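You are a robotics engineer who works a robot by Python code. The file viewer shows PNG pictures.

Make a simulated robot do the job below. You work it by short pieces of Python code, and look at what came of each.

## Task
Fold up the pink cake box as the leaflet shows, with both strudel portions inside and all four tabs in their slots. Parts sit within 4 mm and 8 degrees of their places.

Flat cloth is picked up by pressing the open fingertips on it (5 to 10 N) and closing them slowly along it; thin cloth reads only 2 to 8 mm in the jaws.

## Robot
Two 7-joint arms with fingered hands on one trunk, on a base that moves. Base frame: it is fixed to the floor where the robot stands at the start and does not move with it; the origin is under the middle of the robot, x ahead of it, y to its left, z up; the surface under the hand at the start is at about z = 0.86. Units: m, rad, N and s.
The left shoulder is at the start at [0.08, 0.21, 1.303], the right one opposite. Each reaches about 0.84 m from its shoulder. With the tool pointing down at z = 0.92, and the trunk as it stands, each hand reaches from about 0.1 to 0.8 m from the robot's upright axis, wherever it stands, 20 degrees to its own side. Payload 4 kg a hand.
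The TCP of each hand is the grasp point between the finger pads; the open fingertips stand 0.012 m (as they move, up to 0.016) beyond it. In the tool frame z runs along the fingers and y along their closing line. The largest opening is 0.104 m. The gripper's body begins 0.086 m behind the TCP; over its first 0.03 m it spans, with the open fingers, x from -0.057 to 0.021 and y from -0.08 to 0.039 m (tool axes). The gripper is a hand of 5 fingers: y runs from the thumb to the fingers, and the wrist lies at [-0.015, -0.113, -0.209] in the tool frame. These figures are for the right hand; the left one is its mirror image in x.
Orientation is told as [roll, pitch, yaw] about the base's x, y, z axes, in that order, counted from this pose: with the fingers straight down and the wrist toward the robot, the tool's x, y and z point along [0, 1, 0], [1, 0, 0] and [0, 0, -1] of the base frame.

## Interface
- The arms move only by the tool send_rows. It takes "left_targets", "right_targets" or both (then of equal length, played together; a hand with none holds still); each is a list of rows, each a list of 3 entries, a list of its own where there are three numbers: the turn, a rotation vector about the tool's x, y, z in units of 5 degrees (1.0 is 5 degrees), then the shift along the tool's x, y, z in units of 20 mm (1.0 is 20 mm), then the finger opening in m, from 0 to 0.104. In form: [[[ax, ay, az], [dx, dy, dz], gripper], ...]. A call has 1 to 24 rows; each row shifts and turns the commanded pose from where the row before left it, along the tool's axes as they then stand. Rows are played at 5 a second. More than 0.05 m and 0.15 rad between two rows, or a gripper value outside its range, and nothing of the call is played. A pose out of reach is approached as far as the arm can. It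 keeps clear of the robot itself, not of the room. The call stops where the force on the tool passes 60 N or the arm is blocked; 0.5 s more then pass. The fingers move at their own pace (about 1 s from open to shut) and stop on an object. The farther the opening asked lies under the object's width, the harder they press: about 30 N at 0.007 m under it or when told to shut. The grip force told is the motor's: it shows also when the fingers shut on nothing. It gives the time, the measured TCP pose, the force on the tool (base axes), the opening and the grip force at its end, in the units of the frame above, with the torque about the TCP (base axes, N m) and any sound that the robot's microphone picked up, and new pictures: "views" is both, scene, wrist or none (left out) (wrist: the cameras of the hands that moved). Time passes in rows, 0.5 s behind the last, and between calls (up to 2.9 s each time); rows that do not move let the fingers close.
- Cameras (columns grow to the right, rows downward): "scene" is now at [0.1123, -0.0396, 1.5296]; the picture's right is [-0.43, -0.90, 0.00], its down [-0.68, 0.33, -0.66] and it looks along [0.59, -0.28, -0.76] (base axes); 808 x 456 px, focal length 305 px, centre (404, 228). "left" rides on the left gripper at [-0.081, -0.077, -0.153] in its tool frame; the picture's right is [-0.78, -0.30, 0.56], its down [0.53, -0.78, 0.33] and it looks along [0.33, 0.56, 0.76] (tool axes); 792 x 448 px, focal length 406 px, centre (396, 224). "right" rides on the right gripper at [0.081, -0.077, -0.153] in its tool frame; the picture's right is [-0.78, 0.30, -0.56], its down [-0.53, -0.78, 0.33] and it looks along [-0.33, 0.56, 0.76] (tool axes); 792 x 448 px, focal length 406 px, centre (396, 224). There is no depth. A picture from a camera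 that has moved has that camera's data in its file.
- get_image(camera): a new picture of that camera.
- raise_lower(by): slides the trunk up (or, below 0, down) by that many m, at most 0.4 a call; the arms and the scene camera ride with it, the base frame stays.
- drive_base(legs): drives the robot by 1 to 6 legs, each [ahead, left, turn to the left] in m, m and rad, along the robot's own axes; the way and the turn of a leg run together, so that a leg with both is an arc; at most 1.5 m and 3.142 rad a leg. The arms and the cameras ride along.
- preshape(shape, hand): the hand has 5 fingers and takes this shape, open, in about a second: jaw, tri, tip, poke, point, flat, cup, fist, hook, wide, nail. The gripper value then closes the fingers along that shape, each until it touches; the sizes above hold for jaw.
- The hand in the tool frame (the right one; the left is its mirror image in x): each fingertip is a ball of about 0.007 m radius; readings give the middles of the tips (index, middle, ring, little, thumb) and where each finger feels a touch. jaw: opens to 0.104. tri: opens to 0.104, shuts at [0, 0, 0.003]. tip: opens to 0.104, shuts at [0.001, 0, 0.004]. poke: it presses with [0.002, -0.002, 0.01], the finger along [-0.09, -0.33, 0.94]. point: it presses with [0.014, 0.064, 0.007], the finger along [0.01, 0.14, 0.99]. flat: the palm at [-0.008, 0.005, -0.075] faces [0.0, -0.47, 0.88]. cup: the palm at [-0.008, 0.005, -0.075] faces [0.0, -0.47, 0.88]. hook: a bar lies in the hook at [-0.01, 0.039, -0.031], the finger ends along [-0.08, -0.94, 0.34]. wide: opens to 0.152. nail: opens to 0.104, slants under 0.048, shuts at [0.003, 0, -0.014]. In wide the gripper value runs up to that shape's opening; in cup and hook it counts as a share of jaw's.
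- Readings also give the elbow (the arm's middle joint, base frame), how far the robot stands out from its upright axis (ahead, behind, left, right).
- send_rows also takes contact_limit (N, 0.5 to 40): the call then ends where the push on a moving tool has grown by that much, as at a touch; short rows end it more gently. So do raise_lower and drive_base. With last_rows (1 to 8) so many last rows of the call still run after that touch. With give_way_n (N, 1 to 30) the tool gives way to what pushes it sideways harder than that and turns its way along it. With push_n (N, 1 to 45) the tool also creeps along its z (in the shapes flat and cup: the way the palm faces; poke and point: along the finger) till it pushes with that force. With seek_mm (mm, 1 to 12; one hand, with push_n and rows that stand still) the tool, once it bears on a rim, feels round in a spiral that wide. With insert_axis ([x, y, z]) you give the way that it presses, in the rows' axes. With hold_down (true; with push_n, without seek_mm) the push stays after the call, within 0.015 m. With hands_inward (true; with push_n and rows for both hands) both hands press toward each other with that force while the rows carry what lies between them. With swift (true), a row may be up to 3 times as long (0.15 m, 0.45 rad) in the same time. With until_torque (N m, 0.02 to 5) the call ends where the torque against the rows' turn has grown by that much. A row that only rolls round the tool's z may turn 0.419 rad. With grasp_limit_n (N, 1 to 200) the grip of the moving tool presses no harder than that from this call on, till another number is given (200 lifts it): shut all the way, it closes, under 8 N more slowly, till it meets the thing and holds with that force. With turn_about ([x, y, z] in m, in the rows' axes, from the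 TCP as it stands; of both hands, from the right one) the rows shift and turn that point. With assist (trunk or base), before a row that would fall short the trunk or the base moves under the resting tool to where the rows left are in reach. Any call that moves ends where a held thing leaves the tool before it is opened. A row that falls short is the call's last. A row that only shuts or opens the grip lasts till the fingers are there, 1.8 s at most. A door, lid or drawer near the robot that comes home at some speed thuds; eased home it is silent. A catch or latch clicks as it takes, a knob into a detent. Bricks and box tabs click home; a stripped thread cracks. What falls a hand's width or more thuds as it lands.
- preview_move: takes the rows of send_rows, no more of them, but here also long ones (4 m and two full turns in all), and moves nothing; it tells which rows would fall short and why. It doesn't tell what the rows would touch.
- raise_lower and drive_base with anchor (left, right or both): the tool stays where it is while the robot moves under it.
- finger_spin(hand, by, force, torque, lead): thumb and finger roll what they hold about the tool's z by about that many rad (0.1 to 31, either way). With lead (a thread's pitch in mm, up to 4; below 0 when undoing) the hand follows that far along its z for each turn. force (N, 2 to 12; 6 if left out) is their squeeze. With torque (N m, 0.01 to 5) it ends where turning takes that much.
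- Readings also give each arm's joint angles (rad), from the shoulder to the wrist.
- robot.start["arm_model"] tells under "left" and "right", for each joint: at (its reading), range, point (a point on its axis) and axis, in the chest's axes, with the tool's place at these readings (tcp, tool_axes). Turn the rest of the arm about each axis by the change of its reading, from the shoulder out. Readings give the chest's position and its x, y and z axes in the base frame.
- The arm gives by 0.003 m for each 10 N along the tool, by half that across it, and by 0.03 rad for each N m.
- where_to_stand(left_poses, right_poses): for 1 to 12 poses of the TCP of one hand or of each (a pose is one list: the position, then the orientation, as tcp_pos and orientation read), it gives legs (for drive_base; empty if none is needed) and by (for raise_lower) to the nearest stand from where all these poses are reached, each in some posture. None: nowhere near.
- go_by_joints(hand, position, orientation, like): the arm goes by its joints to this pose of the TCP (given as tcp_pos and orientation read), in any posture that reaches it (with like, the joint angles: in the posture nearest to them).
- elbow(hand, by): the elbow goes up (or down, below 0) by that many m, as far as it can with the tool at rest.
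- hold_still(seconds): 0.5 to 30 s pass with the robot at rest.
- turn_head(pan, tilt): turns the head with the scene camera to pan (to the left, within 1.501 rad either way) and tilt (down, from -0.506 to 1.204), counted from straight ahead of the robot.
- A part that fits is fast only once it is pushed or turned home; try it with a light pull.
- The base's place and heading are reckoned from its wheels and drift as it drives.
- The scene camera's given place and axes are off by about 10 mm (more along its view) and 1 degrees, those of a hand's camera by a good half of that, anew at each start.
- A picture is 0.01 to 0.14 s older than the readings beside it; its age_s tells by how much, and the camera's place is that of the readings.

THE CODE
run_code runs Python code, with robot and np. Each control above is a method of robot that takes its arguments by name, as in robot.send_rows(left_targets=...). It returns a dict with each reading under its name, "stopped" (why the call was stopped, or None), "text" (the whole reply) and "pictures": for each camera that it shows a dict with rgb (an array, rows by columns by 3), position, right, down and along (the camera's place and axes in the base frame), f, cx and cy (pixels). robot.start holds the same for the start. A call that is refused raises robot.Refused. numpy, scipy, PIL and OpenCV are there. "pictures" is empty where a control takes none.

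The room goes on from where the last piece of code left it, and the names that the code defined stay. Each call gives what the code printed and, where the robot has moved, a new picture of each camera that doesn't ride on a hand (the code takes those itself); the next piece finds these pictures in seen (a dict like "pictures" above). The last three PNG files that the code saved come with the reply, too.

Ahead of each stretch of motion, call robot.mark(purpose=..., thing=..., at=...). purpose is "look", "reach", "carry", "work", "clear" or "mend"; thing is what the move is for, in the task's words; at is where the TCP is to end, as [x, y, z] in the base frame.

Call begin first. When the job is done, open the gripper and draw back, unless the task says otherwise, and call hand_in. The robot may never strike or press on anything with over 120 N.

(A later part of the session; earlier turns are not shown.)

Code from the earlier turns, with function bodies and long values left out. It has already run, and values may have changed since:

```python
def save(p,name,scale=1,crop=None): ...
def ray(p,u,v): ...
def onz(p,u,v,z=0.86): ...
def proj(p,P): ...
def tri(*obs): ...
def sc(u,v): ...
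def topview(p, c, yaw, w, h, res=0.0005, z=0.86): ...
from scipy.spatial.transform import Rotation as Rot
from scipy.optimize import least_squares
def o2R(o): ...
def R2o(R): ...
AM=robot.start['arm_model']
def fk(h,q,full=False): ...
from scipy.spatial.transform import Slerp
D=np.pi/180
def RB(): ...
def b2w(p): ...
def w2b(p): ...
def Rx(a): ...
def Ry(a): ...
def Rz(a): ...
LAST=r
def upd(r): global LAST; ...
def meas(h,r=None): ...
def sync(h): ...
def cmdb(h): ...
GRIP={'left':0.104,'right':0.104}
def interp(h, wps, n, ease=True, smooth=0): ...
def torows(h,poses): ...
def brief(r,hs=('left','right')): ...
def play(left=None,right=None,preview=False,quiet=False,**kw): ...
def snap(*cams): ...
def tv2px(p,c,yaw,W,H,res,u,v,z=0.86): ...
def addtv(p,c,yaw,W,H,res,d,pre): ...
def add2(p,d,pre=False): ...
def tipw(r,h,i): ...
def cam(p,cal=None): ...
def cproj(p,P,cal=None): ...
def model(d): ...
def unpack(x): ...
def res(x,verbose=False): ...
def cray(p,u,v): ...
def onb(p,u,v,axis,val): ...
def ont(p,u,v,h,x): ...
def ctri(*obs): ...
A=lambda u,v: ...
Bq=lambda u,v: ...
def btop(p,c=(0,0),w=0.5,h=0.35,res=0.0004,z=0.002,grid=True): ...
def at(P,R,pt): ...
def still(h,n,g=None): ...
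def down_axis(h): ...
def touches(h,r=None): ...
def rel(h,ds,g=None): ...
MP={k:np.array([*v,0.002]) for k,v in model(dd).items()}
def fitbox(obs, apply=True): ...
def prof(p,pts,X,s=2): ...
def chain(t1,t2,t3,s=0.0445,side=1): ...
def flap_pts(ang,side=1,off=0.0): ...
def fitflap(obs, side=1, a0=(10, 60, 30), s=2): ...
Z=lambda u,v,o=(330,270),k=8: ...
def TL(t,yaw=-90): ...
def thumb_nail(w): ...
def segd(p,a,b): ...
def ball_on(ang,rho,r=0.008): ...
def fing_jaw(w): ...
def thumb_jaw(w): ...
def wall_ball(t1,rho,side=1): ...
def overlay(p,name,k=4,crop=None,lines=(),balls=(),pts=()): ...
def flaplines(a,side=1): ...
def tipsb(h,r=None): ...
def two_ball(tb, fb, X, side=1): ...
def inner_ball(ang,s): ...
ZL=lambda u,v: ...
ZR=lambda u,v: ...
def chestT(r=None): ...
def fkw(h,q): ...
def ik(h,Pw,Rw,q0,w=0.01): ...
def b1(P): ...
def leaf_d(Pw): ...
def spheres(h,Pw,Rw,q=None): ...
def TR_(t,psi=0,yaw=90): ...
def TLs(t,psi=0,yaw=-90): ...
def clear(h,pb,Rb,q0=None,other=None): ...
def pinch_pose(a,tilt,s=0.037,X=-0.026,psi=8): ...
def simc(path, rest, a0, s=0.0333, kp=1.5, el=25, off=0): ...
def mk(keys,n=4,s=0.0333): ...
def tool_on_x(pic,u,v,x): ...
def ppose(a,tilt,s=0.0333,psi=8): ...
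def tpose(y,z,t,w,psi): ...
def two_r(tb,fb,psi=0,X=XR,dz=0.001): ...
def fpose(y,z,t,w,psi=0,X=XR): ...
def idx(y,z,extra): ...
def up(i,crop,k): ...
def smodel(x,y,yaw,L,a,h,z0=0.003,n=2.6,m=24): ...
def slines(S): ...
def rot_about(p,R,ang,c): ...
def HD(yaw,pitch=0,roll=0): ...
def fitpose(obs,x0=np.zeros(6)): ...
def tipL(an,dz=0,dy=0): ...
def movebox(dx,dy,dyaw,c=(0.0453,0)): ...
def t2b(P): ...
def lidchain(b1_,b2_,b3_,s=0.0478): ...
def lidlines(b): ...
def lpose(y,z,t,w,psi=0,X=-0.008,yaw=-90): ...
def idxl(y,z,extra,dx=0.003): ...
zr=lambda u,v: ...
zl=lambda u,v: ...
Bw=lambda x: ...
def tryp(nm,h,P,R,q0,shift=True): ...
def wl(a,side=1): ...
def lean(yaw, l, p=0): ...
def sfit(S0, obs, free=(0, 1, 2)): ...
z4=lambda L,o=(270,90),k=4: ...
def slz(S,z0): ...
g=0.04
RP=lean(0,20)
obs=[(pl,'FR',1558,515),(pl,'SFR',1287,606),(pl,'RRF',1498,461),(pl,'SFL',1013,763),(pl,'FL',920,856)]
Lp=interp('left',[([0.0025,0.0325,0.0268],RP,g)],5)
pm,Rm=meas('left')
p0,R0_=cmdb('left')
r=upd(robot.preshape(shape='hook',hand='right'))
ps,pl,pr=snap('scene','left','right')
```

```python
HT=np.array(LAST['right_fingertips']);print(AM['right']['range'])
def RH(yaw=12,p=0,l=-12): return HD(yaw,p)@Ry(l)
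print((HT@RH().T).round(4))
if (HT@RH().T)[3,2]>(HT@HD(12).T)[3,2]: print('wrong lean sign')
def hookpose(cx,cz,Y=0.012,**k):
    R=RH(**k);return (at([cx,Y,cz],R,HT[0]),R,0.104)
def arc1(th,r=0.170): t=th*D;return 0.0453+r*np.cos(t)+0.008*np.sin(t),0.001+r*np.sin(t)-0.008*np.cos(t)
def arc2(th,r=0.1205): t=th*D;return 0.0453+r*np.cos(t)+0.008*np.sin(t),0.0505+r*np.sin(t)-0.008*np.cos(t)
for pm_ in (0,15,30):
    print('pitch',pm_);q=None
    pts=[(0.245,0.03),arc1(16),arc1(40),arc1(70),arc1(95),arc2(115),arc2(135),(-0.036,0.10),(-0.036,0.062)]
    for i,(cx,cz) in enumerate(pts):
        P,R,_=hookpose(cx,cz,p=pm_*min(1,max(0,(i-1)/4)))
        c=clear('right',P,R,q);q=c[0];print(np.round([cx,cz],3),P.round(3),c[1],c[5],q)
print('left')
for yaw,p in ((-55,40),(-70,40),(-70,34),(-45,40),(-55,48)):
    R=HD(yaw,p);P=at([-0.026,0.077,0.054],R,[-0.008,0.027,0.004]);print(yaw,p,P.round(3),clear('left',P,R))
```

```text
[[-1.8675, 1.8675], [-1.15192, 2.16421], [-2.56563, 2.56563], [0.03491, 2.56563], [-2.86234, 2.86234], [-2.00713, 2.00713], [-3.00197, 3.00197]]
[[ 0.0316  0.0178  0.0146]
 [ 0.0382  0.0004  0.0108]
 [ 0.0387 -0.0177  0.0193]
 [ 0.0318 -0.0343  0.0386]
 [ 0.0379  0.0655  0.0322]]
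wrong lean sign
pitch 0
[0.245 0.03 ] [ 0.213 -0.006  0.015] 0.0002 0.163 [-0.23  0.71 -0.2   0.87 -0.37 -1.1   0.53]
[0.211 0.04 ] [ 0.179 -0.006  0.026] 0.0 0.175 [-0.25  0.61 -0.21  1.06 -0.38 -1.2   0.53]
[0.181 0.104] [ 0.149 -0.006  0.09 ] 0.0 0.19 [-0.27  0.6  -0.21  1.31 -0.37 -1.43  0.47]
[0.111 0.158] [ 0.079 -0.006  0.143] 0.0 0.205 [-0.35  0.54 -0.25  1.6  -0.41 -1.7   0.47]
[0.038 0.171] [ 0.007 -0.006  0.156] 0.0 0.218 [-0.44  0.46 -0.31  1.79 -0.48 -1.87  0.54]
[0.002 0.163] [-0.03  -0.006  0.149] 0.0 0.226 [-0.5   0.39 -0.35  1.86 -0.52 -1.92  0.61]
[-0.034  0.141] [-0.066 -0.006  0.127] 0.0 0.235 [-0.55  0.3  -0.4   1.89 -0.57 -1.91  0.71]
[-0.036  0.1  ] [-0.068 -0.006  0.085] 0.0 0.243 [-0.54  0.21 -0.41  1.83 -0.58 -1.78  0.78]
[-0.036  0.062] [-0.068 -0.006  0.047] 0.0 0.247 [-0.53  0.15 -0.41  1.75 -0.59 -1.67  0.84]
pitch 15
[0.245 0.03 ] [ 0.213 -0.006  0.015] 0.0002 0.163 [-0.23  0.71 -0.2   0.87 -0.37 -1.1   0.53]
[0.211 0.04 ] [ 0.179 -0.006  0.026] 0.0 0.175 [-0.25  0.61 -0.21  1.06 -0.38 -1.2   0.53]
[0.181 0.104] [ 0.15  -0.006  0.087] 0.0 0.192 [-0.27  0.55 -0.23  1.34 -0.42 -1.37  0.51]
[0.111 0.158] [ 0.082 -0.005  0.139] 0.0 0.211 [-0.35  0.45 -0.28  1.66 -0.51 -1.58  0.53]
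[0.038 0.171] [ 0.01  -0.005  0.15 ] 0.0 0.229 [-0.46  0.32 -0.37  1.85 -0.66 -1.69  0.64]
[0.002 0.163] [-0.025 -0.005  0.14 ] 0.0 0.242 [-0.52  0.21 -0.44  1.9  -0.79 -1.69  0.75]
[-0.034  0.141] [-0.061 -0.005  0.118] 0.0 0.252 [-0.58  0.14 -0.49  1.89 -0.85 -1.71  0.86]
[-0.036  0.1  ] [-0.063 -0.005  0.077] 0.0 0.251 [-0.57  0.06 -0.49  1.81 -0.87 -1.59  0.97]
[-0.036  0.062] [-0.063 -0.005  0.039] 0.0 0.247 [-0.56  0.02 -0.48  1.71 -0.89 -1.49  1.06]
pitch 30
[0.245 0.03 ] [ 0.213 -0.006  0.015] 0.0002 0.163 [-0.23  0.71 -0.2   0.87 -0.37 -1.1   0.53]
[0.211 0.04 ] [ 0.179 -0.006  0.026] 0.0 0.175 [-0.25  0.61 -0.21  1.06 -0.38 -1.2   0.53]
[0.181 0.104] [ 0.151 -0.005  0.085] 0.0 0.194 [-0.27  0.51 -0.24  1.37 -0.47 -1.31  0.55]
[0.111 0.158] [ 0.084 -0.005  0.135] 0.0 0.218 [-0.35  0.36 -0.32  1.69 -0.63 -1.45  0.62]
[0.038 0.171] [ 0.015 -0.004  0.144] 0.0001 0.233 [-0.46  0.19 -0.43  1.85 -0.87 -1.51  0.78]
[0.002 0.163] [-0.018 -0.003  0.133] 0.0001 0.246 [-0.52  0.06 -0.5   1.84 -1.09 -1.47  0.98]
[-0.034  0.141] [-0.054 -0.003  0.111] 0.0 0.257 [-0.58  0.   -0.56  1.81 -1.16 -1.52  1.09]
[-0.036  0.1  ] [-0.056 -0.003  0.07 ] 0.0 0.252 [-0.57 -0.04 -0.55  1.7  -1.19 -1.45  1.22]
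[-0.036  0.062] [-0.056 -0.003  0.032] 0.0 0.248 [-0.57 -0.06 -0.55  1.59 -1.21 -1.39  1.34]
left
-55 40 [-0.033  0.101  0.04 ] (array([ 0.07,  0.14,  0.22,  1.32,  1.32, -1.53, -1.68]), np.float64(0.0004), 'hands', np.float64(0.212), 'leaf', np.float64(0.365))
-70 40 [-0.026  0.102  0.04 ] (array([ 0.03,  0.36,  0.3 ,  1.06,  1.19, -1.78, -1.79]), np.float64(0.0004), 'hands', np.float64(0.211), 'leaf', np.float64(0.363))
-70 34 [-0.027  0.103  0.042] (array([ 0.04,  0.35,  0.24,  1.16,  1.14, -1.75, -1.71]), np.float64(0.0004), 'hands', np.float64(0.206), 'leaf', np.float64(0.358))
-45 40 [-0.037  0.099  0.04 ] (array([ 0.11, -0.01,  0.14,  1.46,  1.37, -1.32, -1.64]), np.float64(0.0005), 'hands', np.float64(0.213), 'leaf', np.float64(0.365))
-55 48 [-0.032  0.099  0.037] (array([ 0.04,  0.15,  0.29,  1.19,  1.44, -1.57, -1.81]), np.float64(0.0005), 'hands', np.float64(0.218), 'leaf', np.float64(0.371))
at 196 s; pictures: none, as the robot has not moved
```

```python
def RH(yaw=12,p=0,l=12): return HD(yaw,p)@Ry(l)
print((HT@RH().T).round(4))
def fitlid(obs,b0=(16,0,0),free=(0,1,2)):
    def P(b,k,y): C=lidchain(*b);return np.array([C[k,0],y,C[k,1]])
    def f(x):
        b=list(b0)
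        for i,k in enumerate(free): b[k]=x[i]
        return np.concatenate([cproj(p,b2w(P(b,k,y)))-np.array([u,v])/2 for p,k,y,u,v in obs])
    s=least_squares(f,[b0[k] for k in free]);b=list(b0)
    for i,k in enumerate(free): b[k]=s.x[i]
    print(np.round(b,1),s.fun.round(1),lidchain(*b).round(4).tolist());return b
Z6=lambda u,v,o=(390,160):Z(u,v,o,6)
b=fitlid([(pr,2,-0.0841,638,352),(pr,1,-0.0841,349,533),(ps,3,-0.0841,*Z6(546,225)),(ps,3,0.0841,*Z6(176,136)),(ps,2,-0.0841,*Z6(517,320)),(ps,2,0.0841,*Z6(143,231)),(pl,3,0.0841,2*235,2*82)],free=(0,))
pL,RL=cmdb('left');RW=HD(-65,38);IT=np.array([-0.008,0.0245,0.004])
PW=at([-0.026,0.077,0.054],RW,IT)
sl=Slerp([0,1],Rot.from_matrix([RL,RW]))
Lp=interp('left',[(pL+[0,0,0.035],RL,0.068),(pL+[-0.004,0.012,0.06],sl(0.15).as_matrix(),0.035),(PW+[0.003,-0.012,0.042],sl(0.85).as_matrix(),0.035),(PW+[0,0,0.012],RW,0.035)],17,smooth=1)
h1=hookpose(0.244,0.095,Y=-0.02);h2=hookpose(0.246,0.06,Y=0.01);h3=hookpose(0.244,0.033);h4=hookpose(0.212,0.029)
Rp=interp('right',[h1,h2,h3,h4],17,smooth=1)
q=None;qr=None
for a,b_ in zip(Lp,Rp):
    cr=clear('right',b_[0],b_[1],qr);qr=cr[0]
    So=spheres('right',b2w(b_[0]),RB()@b_[1],qr)
    c=clear('left',a[0],a[1],q,So);q=c[0]
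    th=a[0]+a[1]@thumb_jaw(a[2])
    print(a[0].round(3),round(a[2],3),'thumb',th.round(3),'| little',(b_[0]+b_[1]@HT[3]).round(3),'idx',(b_[0]+b_[1]@HT[0]).round(3),c[3],cr[5])
play(left=Lp,right=Rp,preview=True)
```

```text
[[ 0.033   0.0111  0.0177]
 [ 0.039  -0.0032  0.0068]
 [ 0.0399 -0.0232  0.0073]
 [ 0.0344 -0.0462  0.0189]
 [ 0.0416  0.048   0.0523]]
[18.9  0.   0. ] [-2.2  2.5 -3.2  5.3  0.1 -0.5 -0.5  0.1  0.7  0.4  0.   0.1 -1.   0.8] [[0.0453, 0.001], [0.0921, 0.017], [0.1789, 0.0467], [0.2241, 0.0622]]
[0.002 0.033 0.045] 0.068 thumb [-0.039  0.034  0.043] | little [ 0.177 -0.189  0.123] idx [ 0.164 -0.134  0.11 ] 0.071 0.045
[0.002 0.035 0.062] 0.064 thumb [-0.038  0.036  0.059] | little [ 0.182 -0.18   0.121] idx [ 0.171 -0.125  0.109] 0.066 0.052
[0.001 0.038 0.073] 0.052 thumb [-0.032  0.042  0.069] | little [ 0.189 -0.17   0.119] idx [ 0.178 -0.114  0.108] 0.07 0.058
[-0.001  0.043  0.081] 0.038 thumb [-0.027  0.048  0.077] | little [ 0.196 -0.158  0.116] idx [ 0.186 -0.102  0.106] 0.079 0.063
[-0.003  0.048  0.085] 0.035 thumb [-0.027  0.054  0.08 ] | little [ 0.204 -0.146  0.113] idx [ 0.195 -0.09   0.105] 0.081 0.066
[-0.006  0.052  0.086] 0.035 thumb [-0.028  0.06   0.079] | little [ 0.212 -0.133  0.11 ] idx [ 0.205 -0.076  0.103] 0.086 0.068
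[-0.008  0.057  0.085] 0.035 thumb [-0.03   0.066  0.078] | little [ 0.22  -0.119  0.106] idx [ 0.215 -0.062  0.101] 0.094 0.072
[-0.011  0.062  0.085] 0.035 thumb [-0.031  0.073  0.077] | little [ 0.229 -0.104  0.103] idx [ 0.225 -0.047  0.099] 0.103 0.078
[-0.013  0.066  0.085] 0.035 thumb [-0.032  0.079  0.075] | little [ 0.238 -0.09   0.099] idx [ 0.235 -0.033  0.096] 0.107 0.085
[-0.016  0.071  0.085] 0.035 thumb [-0.033  0.085  0.074] | little [ 0.244 -0.077  0.092] idx [ 0.242 -0.019  0.091] 0.11 0.093
[-0.018  0.076  0.085] 0.035 thumb [-0.034  0.09   0.072] | little [ 0.246 -0.064  0.08 ] idx [ 0.245 -0.007  0.079] 0.107 0.104
[-0.021  0.08   0.084] 0.035 thumb [-0.035  0.096  0.071] | little [ 0.247 -0.054  0.067] idx [0.245 0.004 0.066] 0.103 0.113
[-0.023  0.084  0.084] 0.035 thumb [-0.036  0.1    0.07 ] | little [ 0.247 -0.048  0.052] idx [0.245 0.009 0.051] 0.099 0.117
[-0.025  0.089  0.081] 0.035 thumb [-0.036  0.105  0.065] | little [ 0.243 -0.046  0.04 ] idx [0.242 0.012 0.039] 0.095 0.118
[-0.026  0.093  0.072] 0.035 thumb [-0.036  0.109  0.056] | little [ 0.235 -0.045  0.034] idx [0.234 0.012 0.033] 0.092 0.12
[-0.027  0.097  0.063] 0.035 thumb [-0.036  0.113  0.046] | little [ 0.224 -0.045  0.032] idx [0.223 0.012 0.03 ] 0.09 0.124
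[-0.028  0.1    0.054] 0.035 thumb [-0.035  0.116  0.036] | little [ 0.213 -0.045  0.03 ] idx [0.212 0.012 0.029] 0.089 0.128
every row is in reach
left fingertips at the last pose, as now bent (base frame): [[0.524, -0.232, 0.936], [0.542, -0.235, 0.936], [0.566, -0.162, 0.953], [0.579, -0.158, 0.958], [0.54, -0.167, 0.886]]
right fingertips at the last pose, as now bent (base frame): [[0.696, -0.397, 0.889], [0.694, -0.413, 0.878], [0.684, -0.43, 0.879], [0.667, -0.447, 0.89], [0.722, -0.371, 0.923]]
at 196 s; pictures: scene
```

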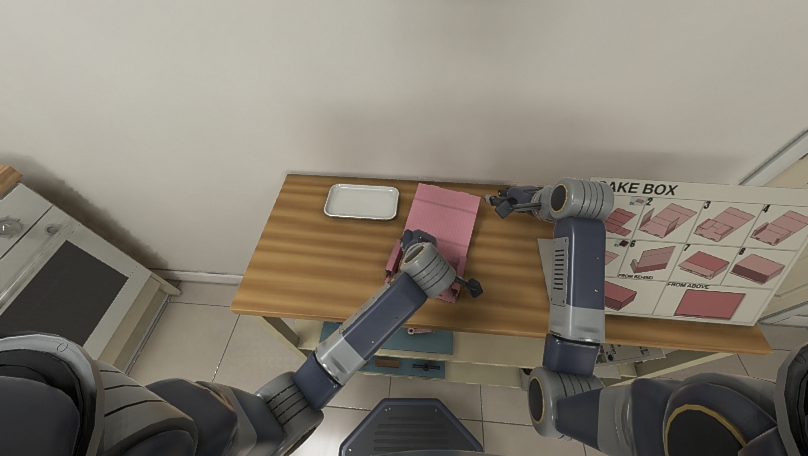

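```python
h1=hookpose(0.241,0.098,Y=-0.02);h2=hookpose(0.246,0.066,Y=0.008);h3=hookpose(0.241,0.046);h4=hookpose(0.211,0.044)
Rp=interp('right',[h1,h2,h3,h4],17,smooth=1)
for b_ in Rp[7:]: print((b_[0]+b_[1]@HT[0]).round(3))
robot.mark(purpose='reach',thing='lid and left wall of the cake box',at=b2w(h4[0]).tolist())
r=play(left=Lp,right=Rp,grasp_limit_n=12)
print(tipsb('left'),tipsb('right'))
ps,pl,pr=snap('scene','left','right')
overlay(pl,'l.png',2,None,lines=wl((89.5,87.6,94))+lidlines((19,0,0)),balls=tipsb('left'));overlay(pr,'r.png',2,None,lines=lidlines((19,0,0)),balls=tipsb('right'));save(ps,'s.png',6,(350,150,530,310))
```

```text
[ 0.22  -0.051  0.102]
[ 0.23  -0.037  0.1  ]
[ 0.238 -0.024  0.096]
[ 0.242 -0.011  0.087]
[ 0.244 -0.001  0.075]
[0.244 0.007 0.063]
[0.24  0.011 0.052]
[0.232 0.012 0.046]
[0.221 0.012 0.045]
[0.211 0.012 0.044]
t 200.0 stopped: None
left tcp [-0.0284  0.1002  0.0562] rpy [ -0.1719 -37.9871 -65.0549] F [-0.4454 -0.0397  0.3   ] w 0.0334 gf 0.0
   index [-0.0278  0.077   0.0675] thumb [-0.0365  0.1174  0.0378] q [0.195, 0.265, 0.052, 1.253, 1.288, -1.67, -1.653]
right tcp [0.1787 0.0024 0.0262] rpy [11.9748  0.     11.9506] F [ 0.5958  0.3674 -0.1   ] w 0.0401 gf 0.1
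   index [0.2094 0.0132 0.0441] thumb [0.2178 0.0517 0.0774] q [-0.169, 0.494, -0.042, 1.215, -0.009, -1.033, 0.386]
  > right_touch: [-, -, -, [-0.0475, 0.0345, -0.0493], -]
  > left joints allow a turn about the tool's z of: [1.92, -4.014]
  > right joints allow a turn about the tool's z of: [1.571, -1.745]
[array([-0.0278,  0.077 ,  0.0675]), array([-0.0102,  0.0847,  0.0686]), array([-0.0221,  0.1469,  0.0958]), array([-0.0146,  0.1559,  0.1002]), array([-0.0365,  0.1174,  0.0378])] [array([0.2094, 0.0132, 0.0441]), array([ 0.217 , -0.0005,  0.0345]), array([ 0.2151, -0.0211,  0.035 ]), array([ 0.2112, -0.0429,  0.0459]), array([0.2178, 0.0517, 0.0774])]
at 200 s; pictures: scene, l.png, r.png, s.png
```

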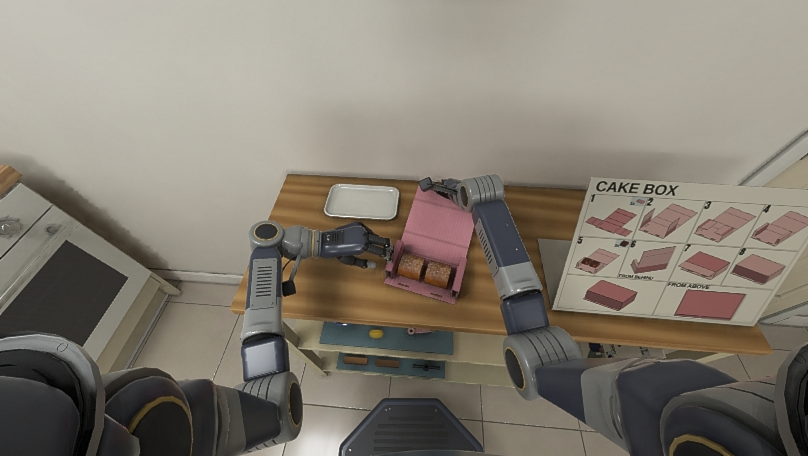

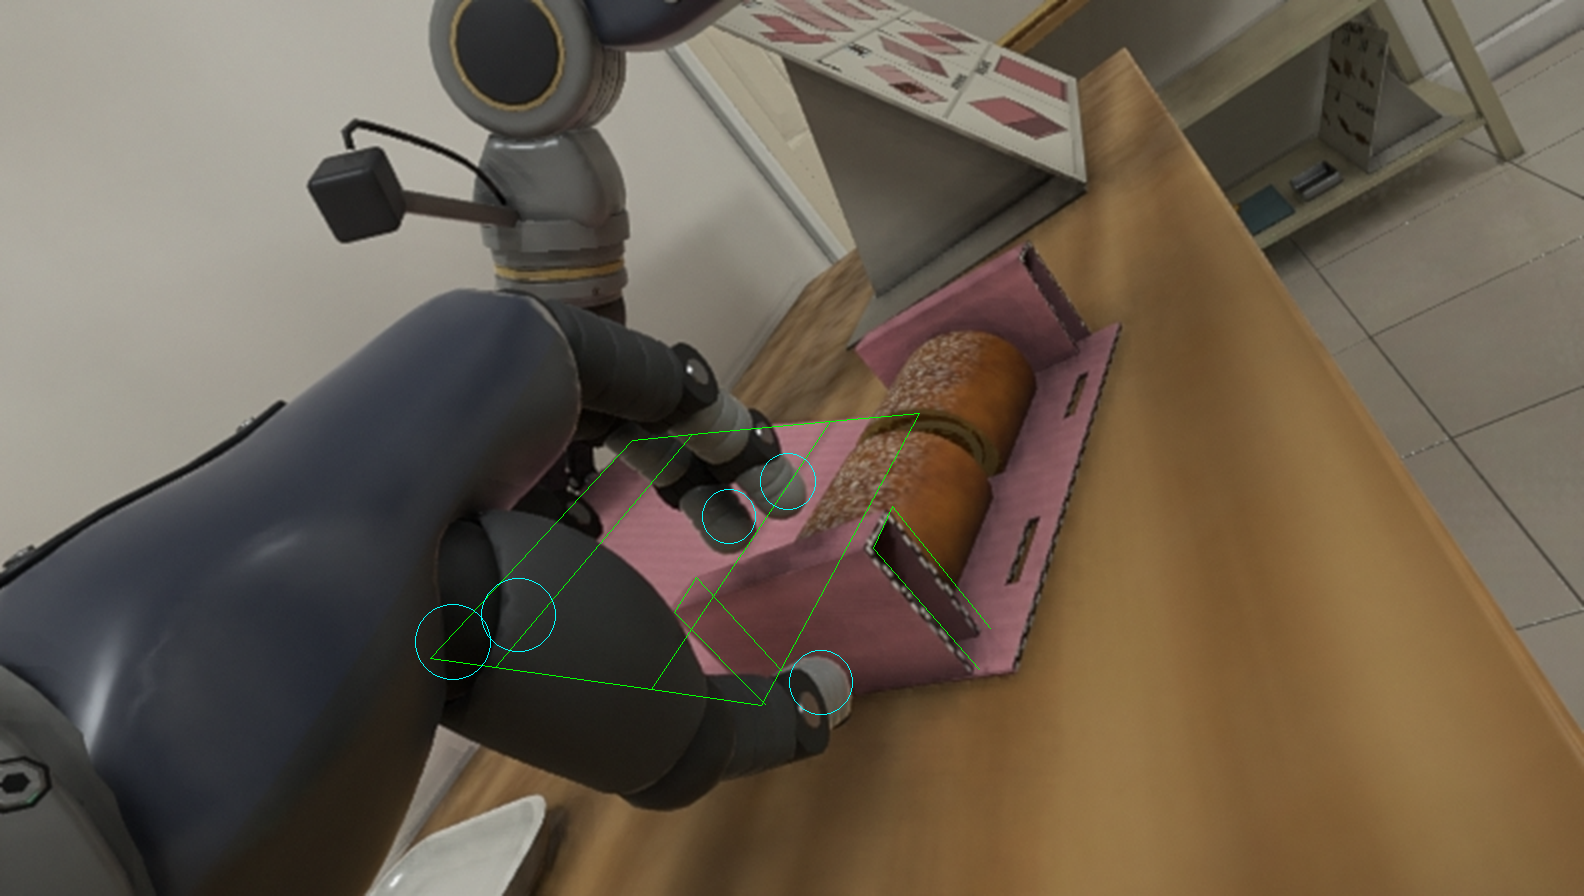

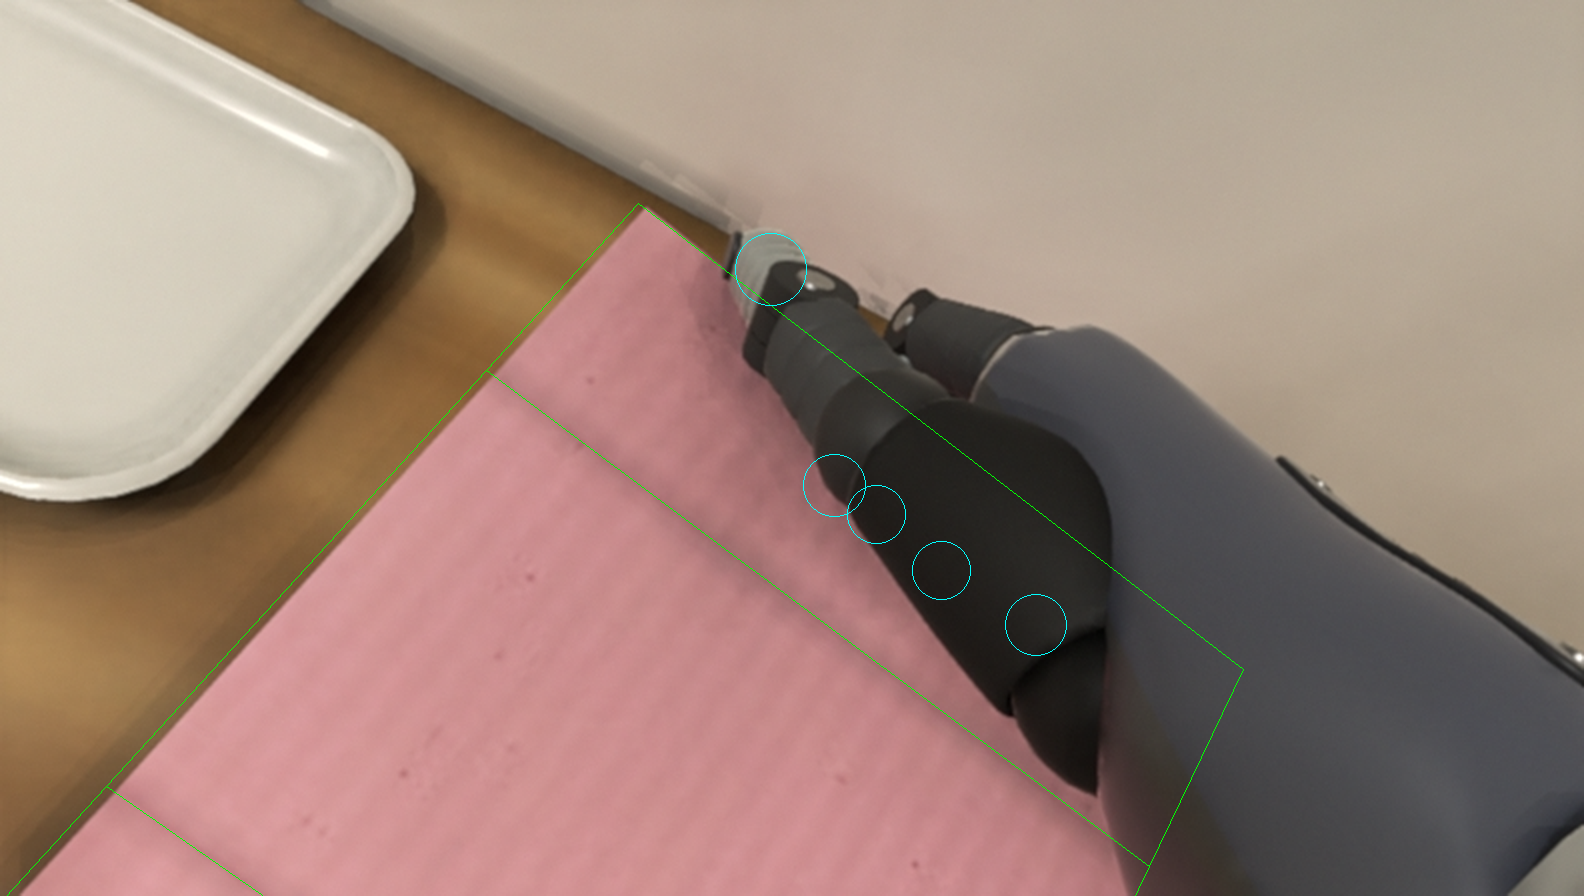

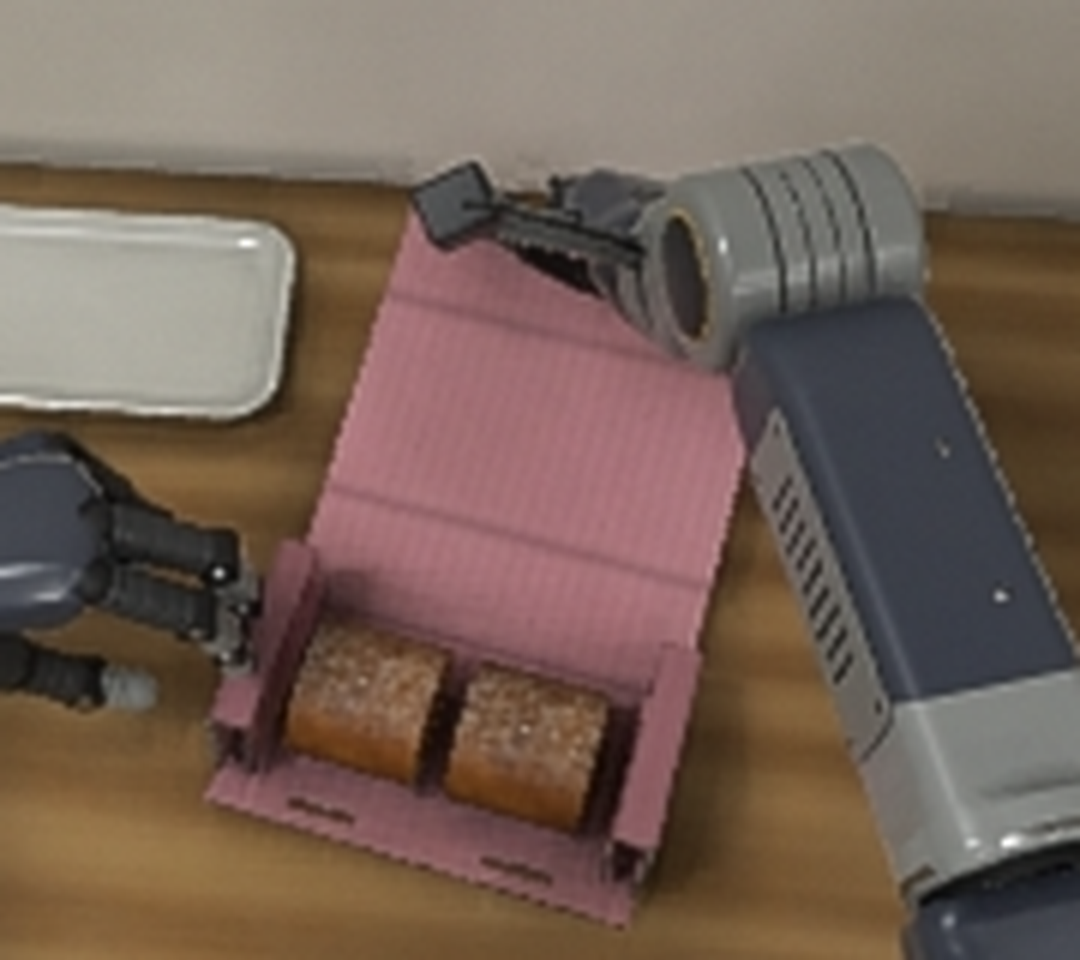

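```python
obs=[(pl,'FR',1118,324),(pl,'SFR',1076,395),(pl,'SFL',1022,551),(pl,'FL',1016,672),(pl,'LRF',974,672)]
fitbox(obs,apply=False);x=fitpose(obs+[(pl,(-0.0432,0.0844,0.0455),869,551),(pl,(-0.043,0.0697,0.046),888,514),(pl,(-0.043,-0.068,0.0455),1021,256),(pl,(0.043,-0.068,0.0465),853,348)])
overlay(pl,'l.png',5,(380,100,600,370),lines=wl((89.5,87.6,94))+wl((88,88,94),-1),pts=[MP[k] for k in ('FR','SFR','SFL','FL')])
save(ps,'s.png',8,(580,225,690,300))
```

```text
shift [-0.0004  0.0021  0.    ] dyaw -0.30519720566699654 res [-0.1 -0.5 -0.3  0.6  1.   0.2 -1.2 -1.5  0.6  1.4]
[-0.002   0.0032  0.0038] [-0.  -1.3 -0.6] [ 0.9 -2.   0.2 -0.8  0.7 -0.4 -1.8 -0.9 -0.5  1.6  0.7  1.1  1.  -1.6
  0.4  2.5 -1.6  0.6]
at 200 s; pictures: l.png, s.png
```

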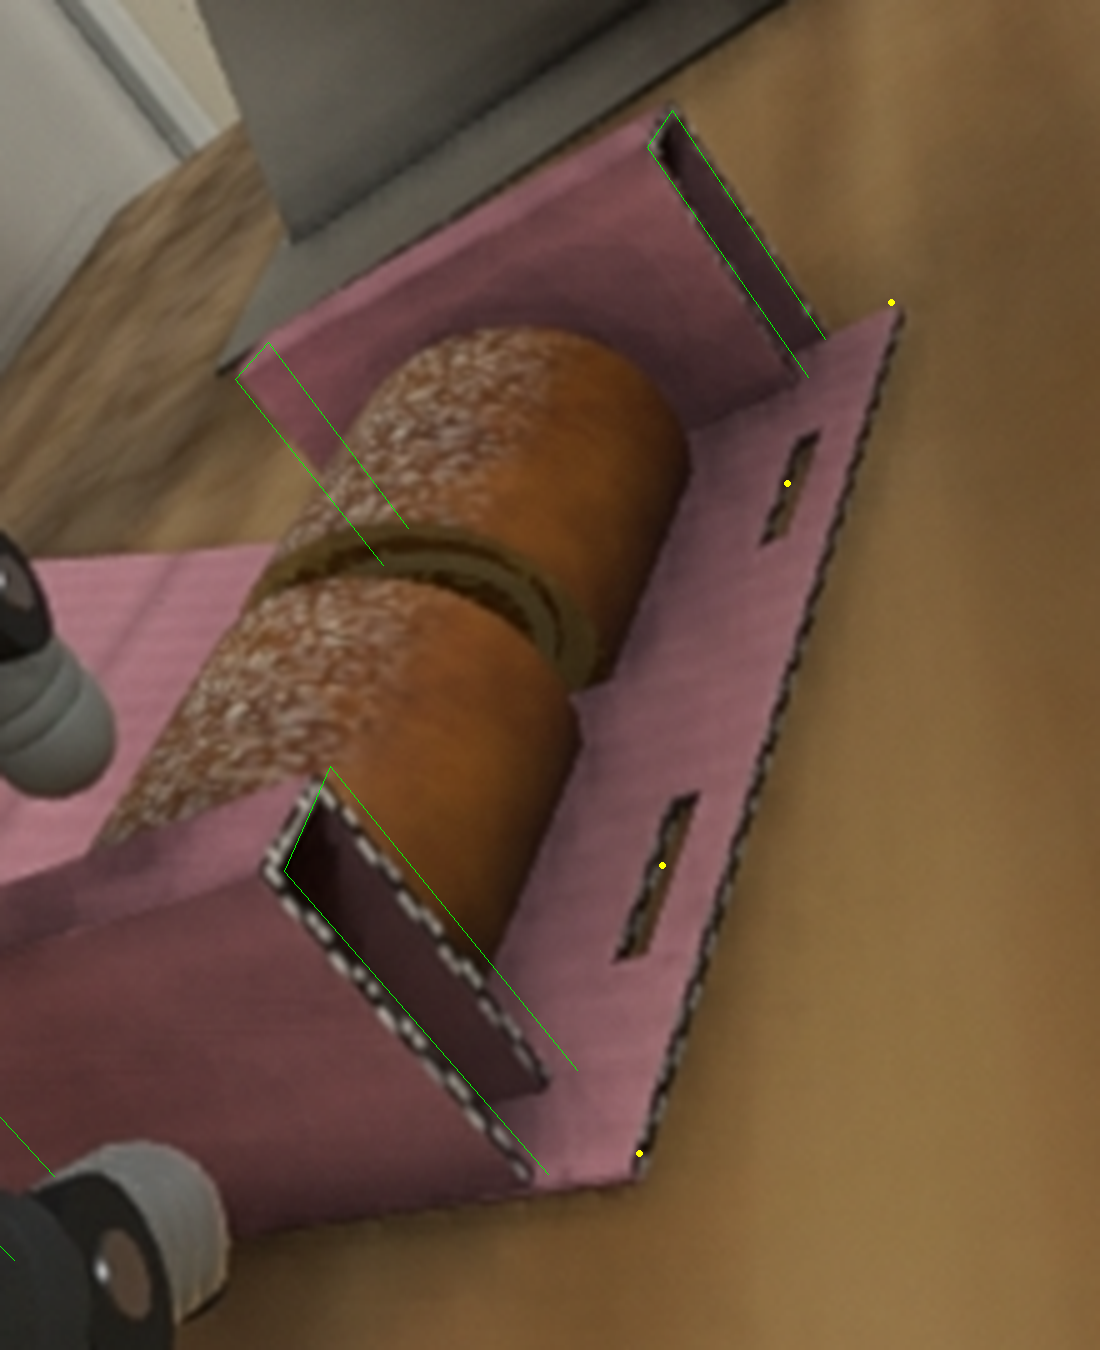

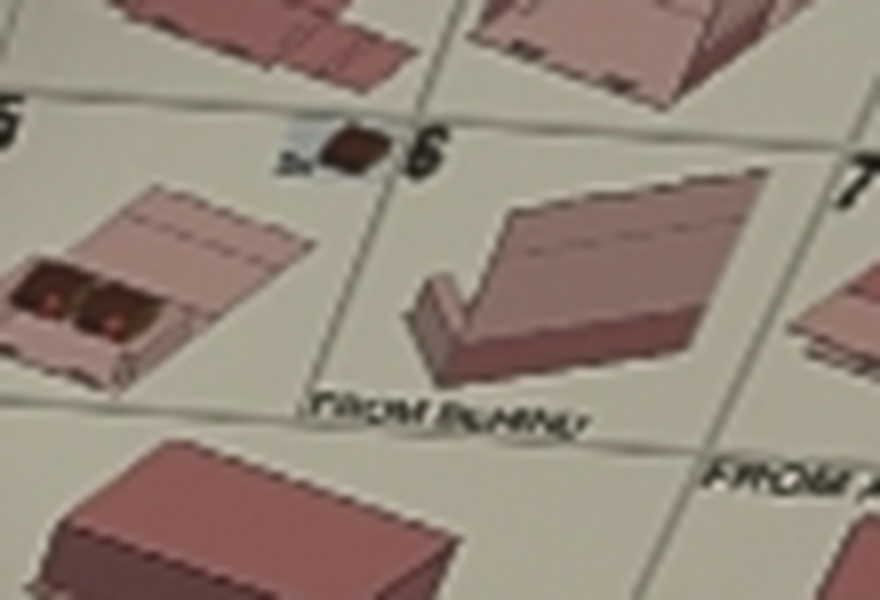

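```python
robot.mark(purpose='work',thing='hold the cake box by its left wall',at=b2w(cmdb('left')[0]+[0,0,-0.015]).tolist())
r=play(left=rel('left',[[0,0,-0.005],[0,0,-0.004],[0,0,-0.003],[0,0,-0.0015],[0,0,-0.001]]),contact_limit=7)
print(tipsb('left'),cmdb('left')[0])
```

```text
t 201.2 stopped: None
left tcp [-0.0291  0.099   0.0403] rpy [  0.     -38.2163 -65.1122] F [-0.5178  0.2681  5.4   ] w 0.0343 gf 0.1
   index [-0.0279  0.075   0.0526] thumb [-0.0372  0.1161  0.0218] q [0.194, 0.264, 0.052, 1.21, 1.288, -1.656, -1.698]
right tcp [0.1785 0.0023 0.0264] rpy [11.9748  0.     11.9506] F [0.5887 0.9505 0.2   ] w 0.0401 gf 0.1
   index [0.2092 0.0131 0.0443] thumb [0.2177 0.0516 0.0776] q [-0.169, 0.496, -0.042, 1.213, -0.009, -1.033, 0.386]
  > left_touch: [[-0.0088, 0.0205, 0.0088], [0.011, 0.0244, 0.0115], -, -, -]
  > right_touch: [-, -, -, [-0.0476, 0.0361, -0.0489], -]
  > left joints allow a turn about the tool's z of: [1.745, -4.014]
[array([-0.0279,  0.075 ,  0.0526]), array([-0.0115,  0.0821,  0.0532]), array([-0.023 ,  0.1457,  0.0798]), array([-0.0155,  0.1548,  0.0842]), array([-0.0372,  0.1161,  0.0218])] [-0.0279  0.1001  0.0396]
at 201 s; pictures: scene
```

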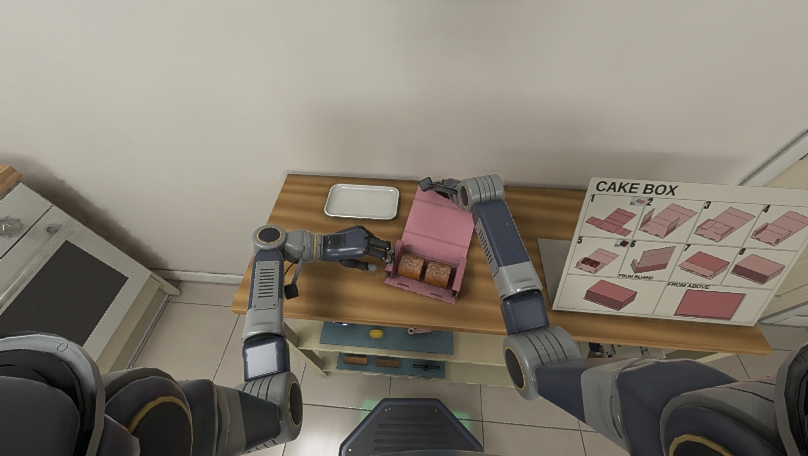

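```python
n=13;t=np.arange(1,n+1)/n;t=0.6*t+0.4*(1-np.cos(np.pi*t))/2
Rp=[hookpose(*arc1(17.5+x*82,0.172),p=15*x**1.5) for x in t]
Lp=rel('left',[[0,0,-0.0007]]+[[0,0,0]]*(n-1))
robot.mark(purpose='work',thing='back wall of the cake box',at=b2w(Rp[-1][0]).tolist())
r=play(left=Lp,right=Rp)
print(tipsb('left'),tipsb('right'))
ps,pl,pr=snap('scene','left','right')
overlay(pl,'l.png',2,None,lines=wl((89.5,87.6,94))+lidlines((90,13,3)),balls=tipsb('right'));save(pr,'r.png',1);overlay(ps,'s.png',5,(330,130,550,320),lines=lidlines((90,13,3)))
```

```text
t 204.3 stopped: None
left tcp [-0.0279  0.1004  0.0424] rpy [  0.3438 -38.4455 -65.2841] F [-1.1264 -0.4596  8.    ] w 0.0336 gf 0.1
   index [-0.0266  0.0773  0.0544] thumb [-0.0355  0.1163  0.0249] q [0.192, 0.267, 0.052, 1.201, 1.293, -1.655, -1.705]
right tcp [-0.0016  0.003   0.1449] rpy [ 11.9175 -15.0688  11.7787] F [0.5887 0.9505 0.2   ] w 0.0399 gf 0.0
   index [0.0235 0.0125 0.1705] thumb [0.023  0.0491 0.2069] q [-0.414, 0.04, -0.229, 2.066, -0.436, -1.279, 0.733]
  > left_touch: [-, [0.0103, 0.024, 0.0119], -, -, -]
  > right_touch: [[0.0085, 0.0266, -0.016], -, -, -, -]
  > left joints allow a turn about the tool's z of: [1.745, -4.014]
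  > right joints allow a turn about the tool's z of: [1.047, -4.712]
[array([-0.0266,  0.0773,  0.0544]), array([-0.0106,  0.0842,  0.055 ]), array([-0.0221,  0.1473,  0.0819]), array([-0.0146,  0.1563,  0.0863]), array([-0.0355,  0.1163,  0.0249])] [array([0.0235, 0.0125, 0.1705]), array([ 0.0333, -0.0008,  0.1625]), array([ 0.0315, -0.0214,  0.1615]), array([ 0.025 , -0.0447,  0.17  ]), array([0.023 , 0.0491, 0.2069])]
at 204 s; pictures: scene, l.png, r.png, s.png
```

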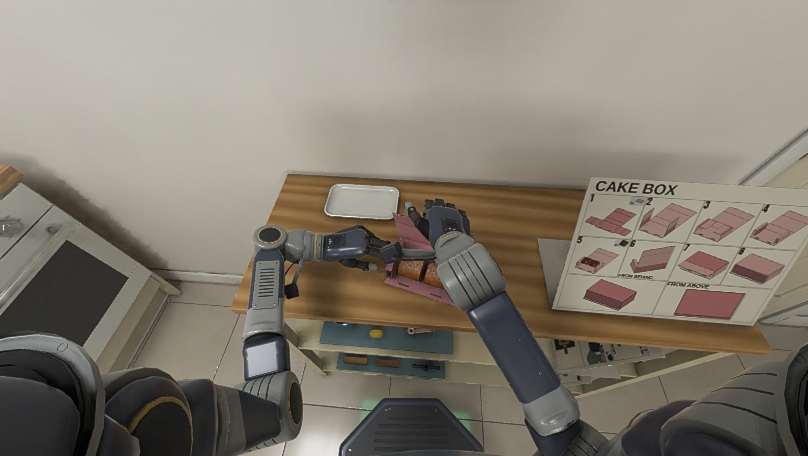

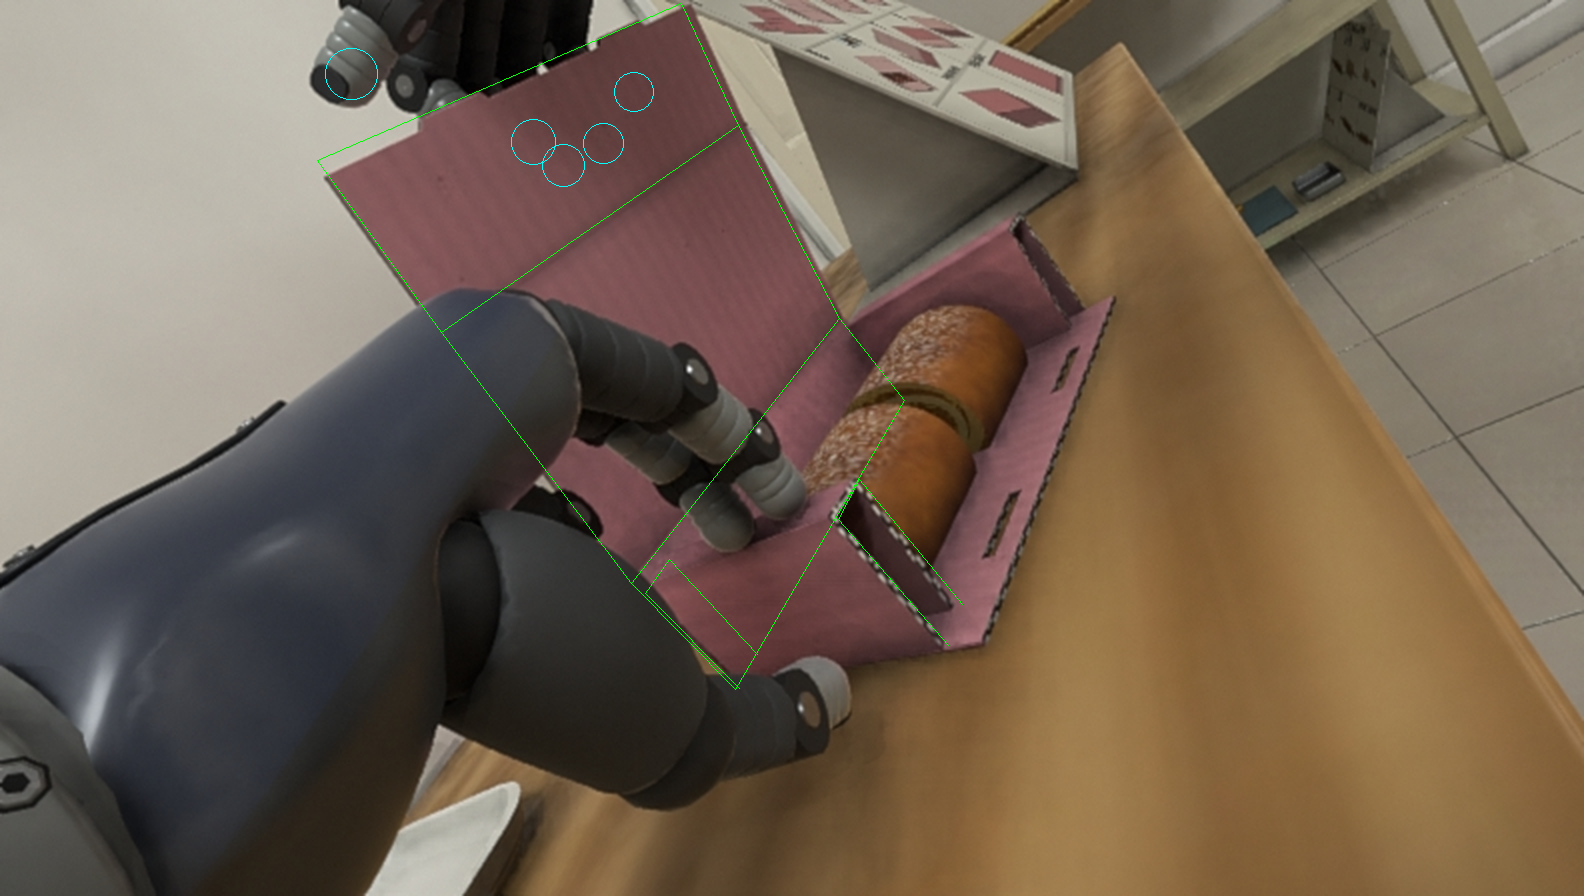

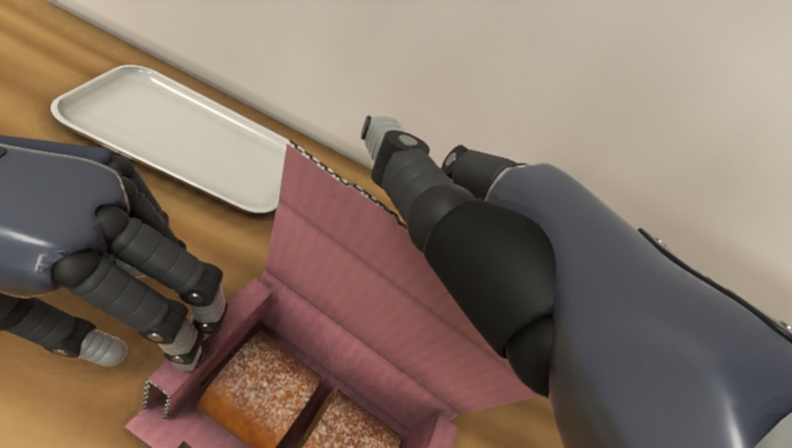

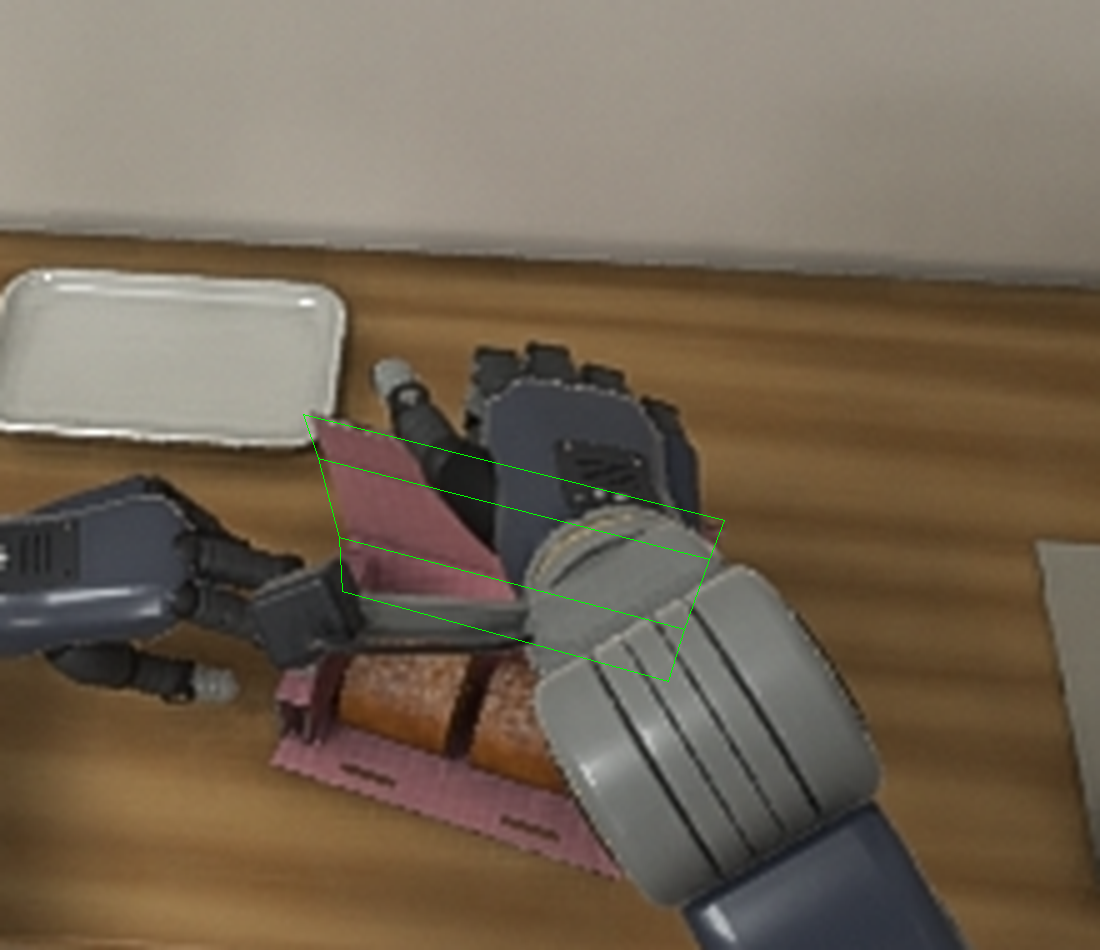

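```python
print(LAST['chest position'],LAST['chest axes'])
overlay(pl,'l.png',5,(340,90,580,360),lines=wl((89.5,87.6,94))+wl((88,88,94),-1)+lidlines((90,13,3)),pts=[MP[k] for k in ('FR','SFR','SFL','FL')])
overlay(pr,'r.png',4,(110,130,540,448),lines=wl((89.5,87.6,94))+wl((88,88,94),-1)+lidlines((90,13,3)),pts=[MP[k] for k in ('FR','SFR','SFL','FL')])
obs=[(pl,'FR',1114,297),(pl,'SFR',1066,370),(pl,'SFL',1002,523),(pl,'FL',985,642),(pl,'LRF',945,645)]
fitbox(obs,apply=False);x=fitpose(obs+[(pl,(-0.0432,0.0844,0.0455),836,520),(pl,(-0.043,0.0697,0.046),855,484),(pl,(-0.043,-0.068,0.0455),1012,229)])
```

```text
[0.0888, -0.1632, 1.3018] [[0.9701, -0.2426, -0.0011], [0.2426, 0.9701, -0.0003], [0.0012, 0.0, 1.0]]
shift [-0.0031 -0.0006  0.    ] dyaw -2.056963648058493 res [-0.1  0.1  0.2  0.3  0.7  0.6 -0.9 -1.1  0.5  0.6]
[-0.0048  0.0001  0.0032] [-0.2 -0.8 -2.1] [ 0.1 -1.6  0.1 -1.1  0.4  0.3 -1.2 -0.1 -0.3  1.4 -0.2  0.8  1.7 -2.1
 -0.5  2.3]
at 204 s; pictures: l.png, r.png
```

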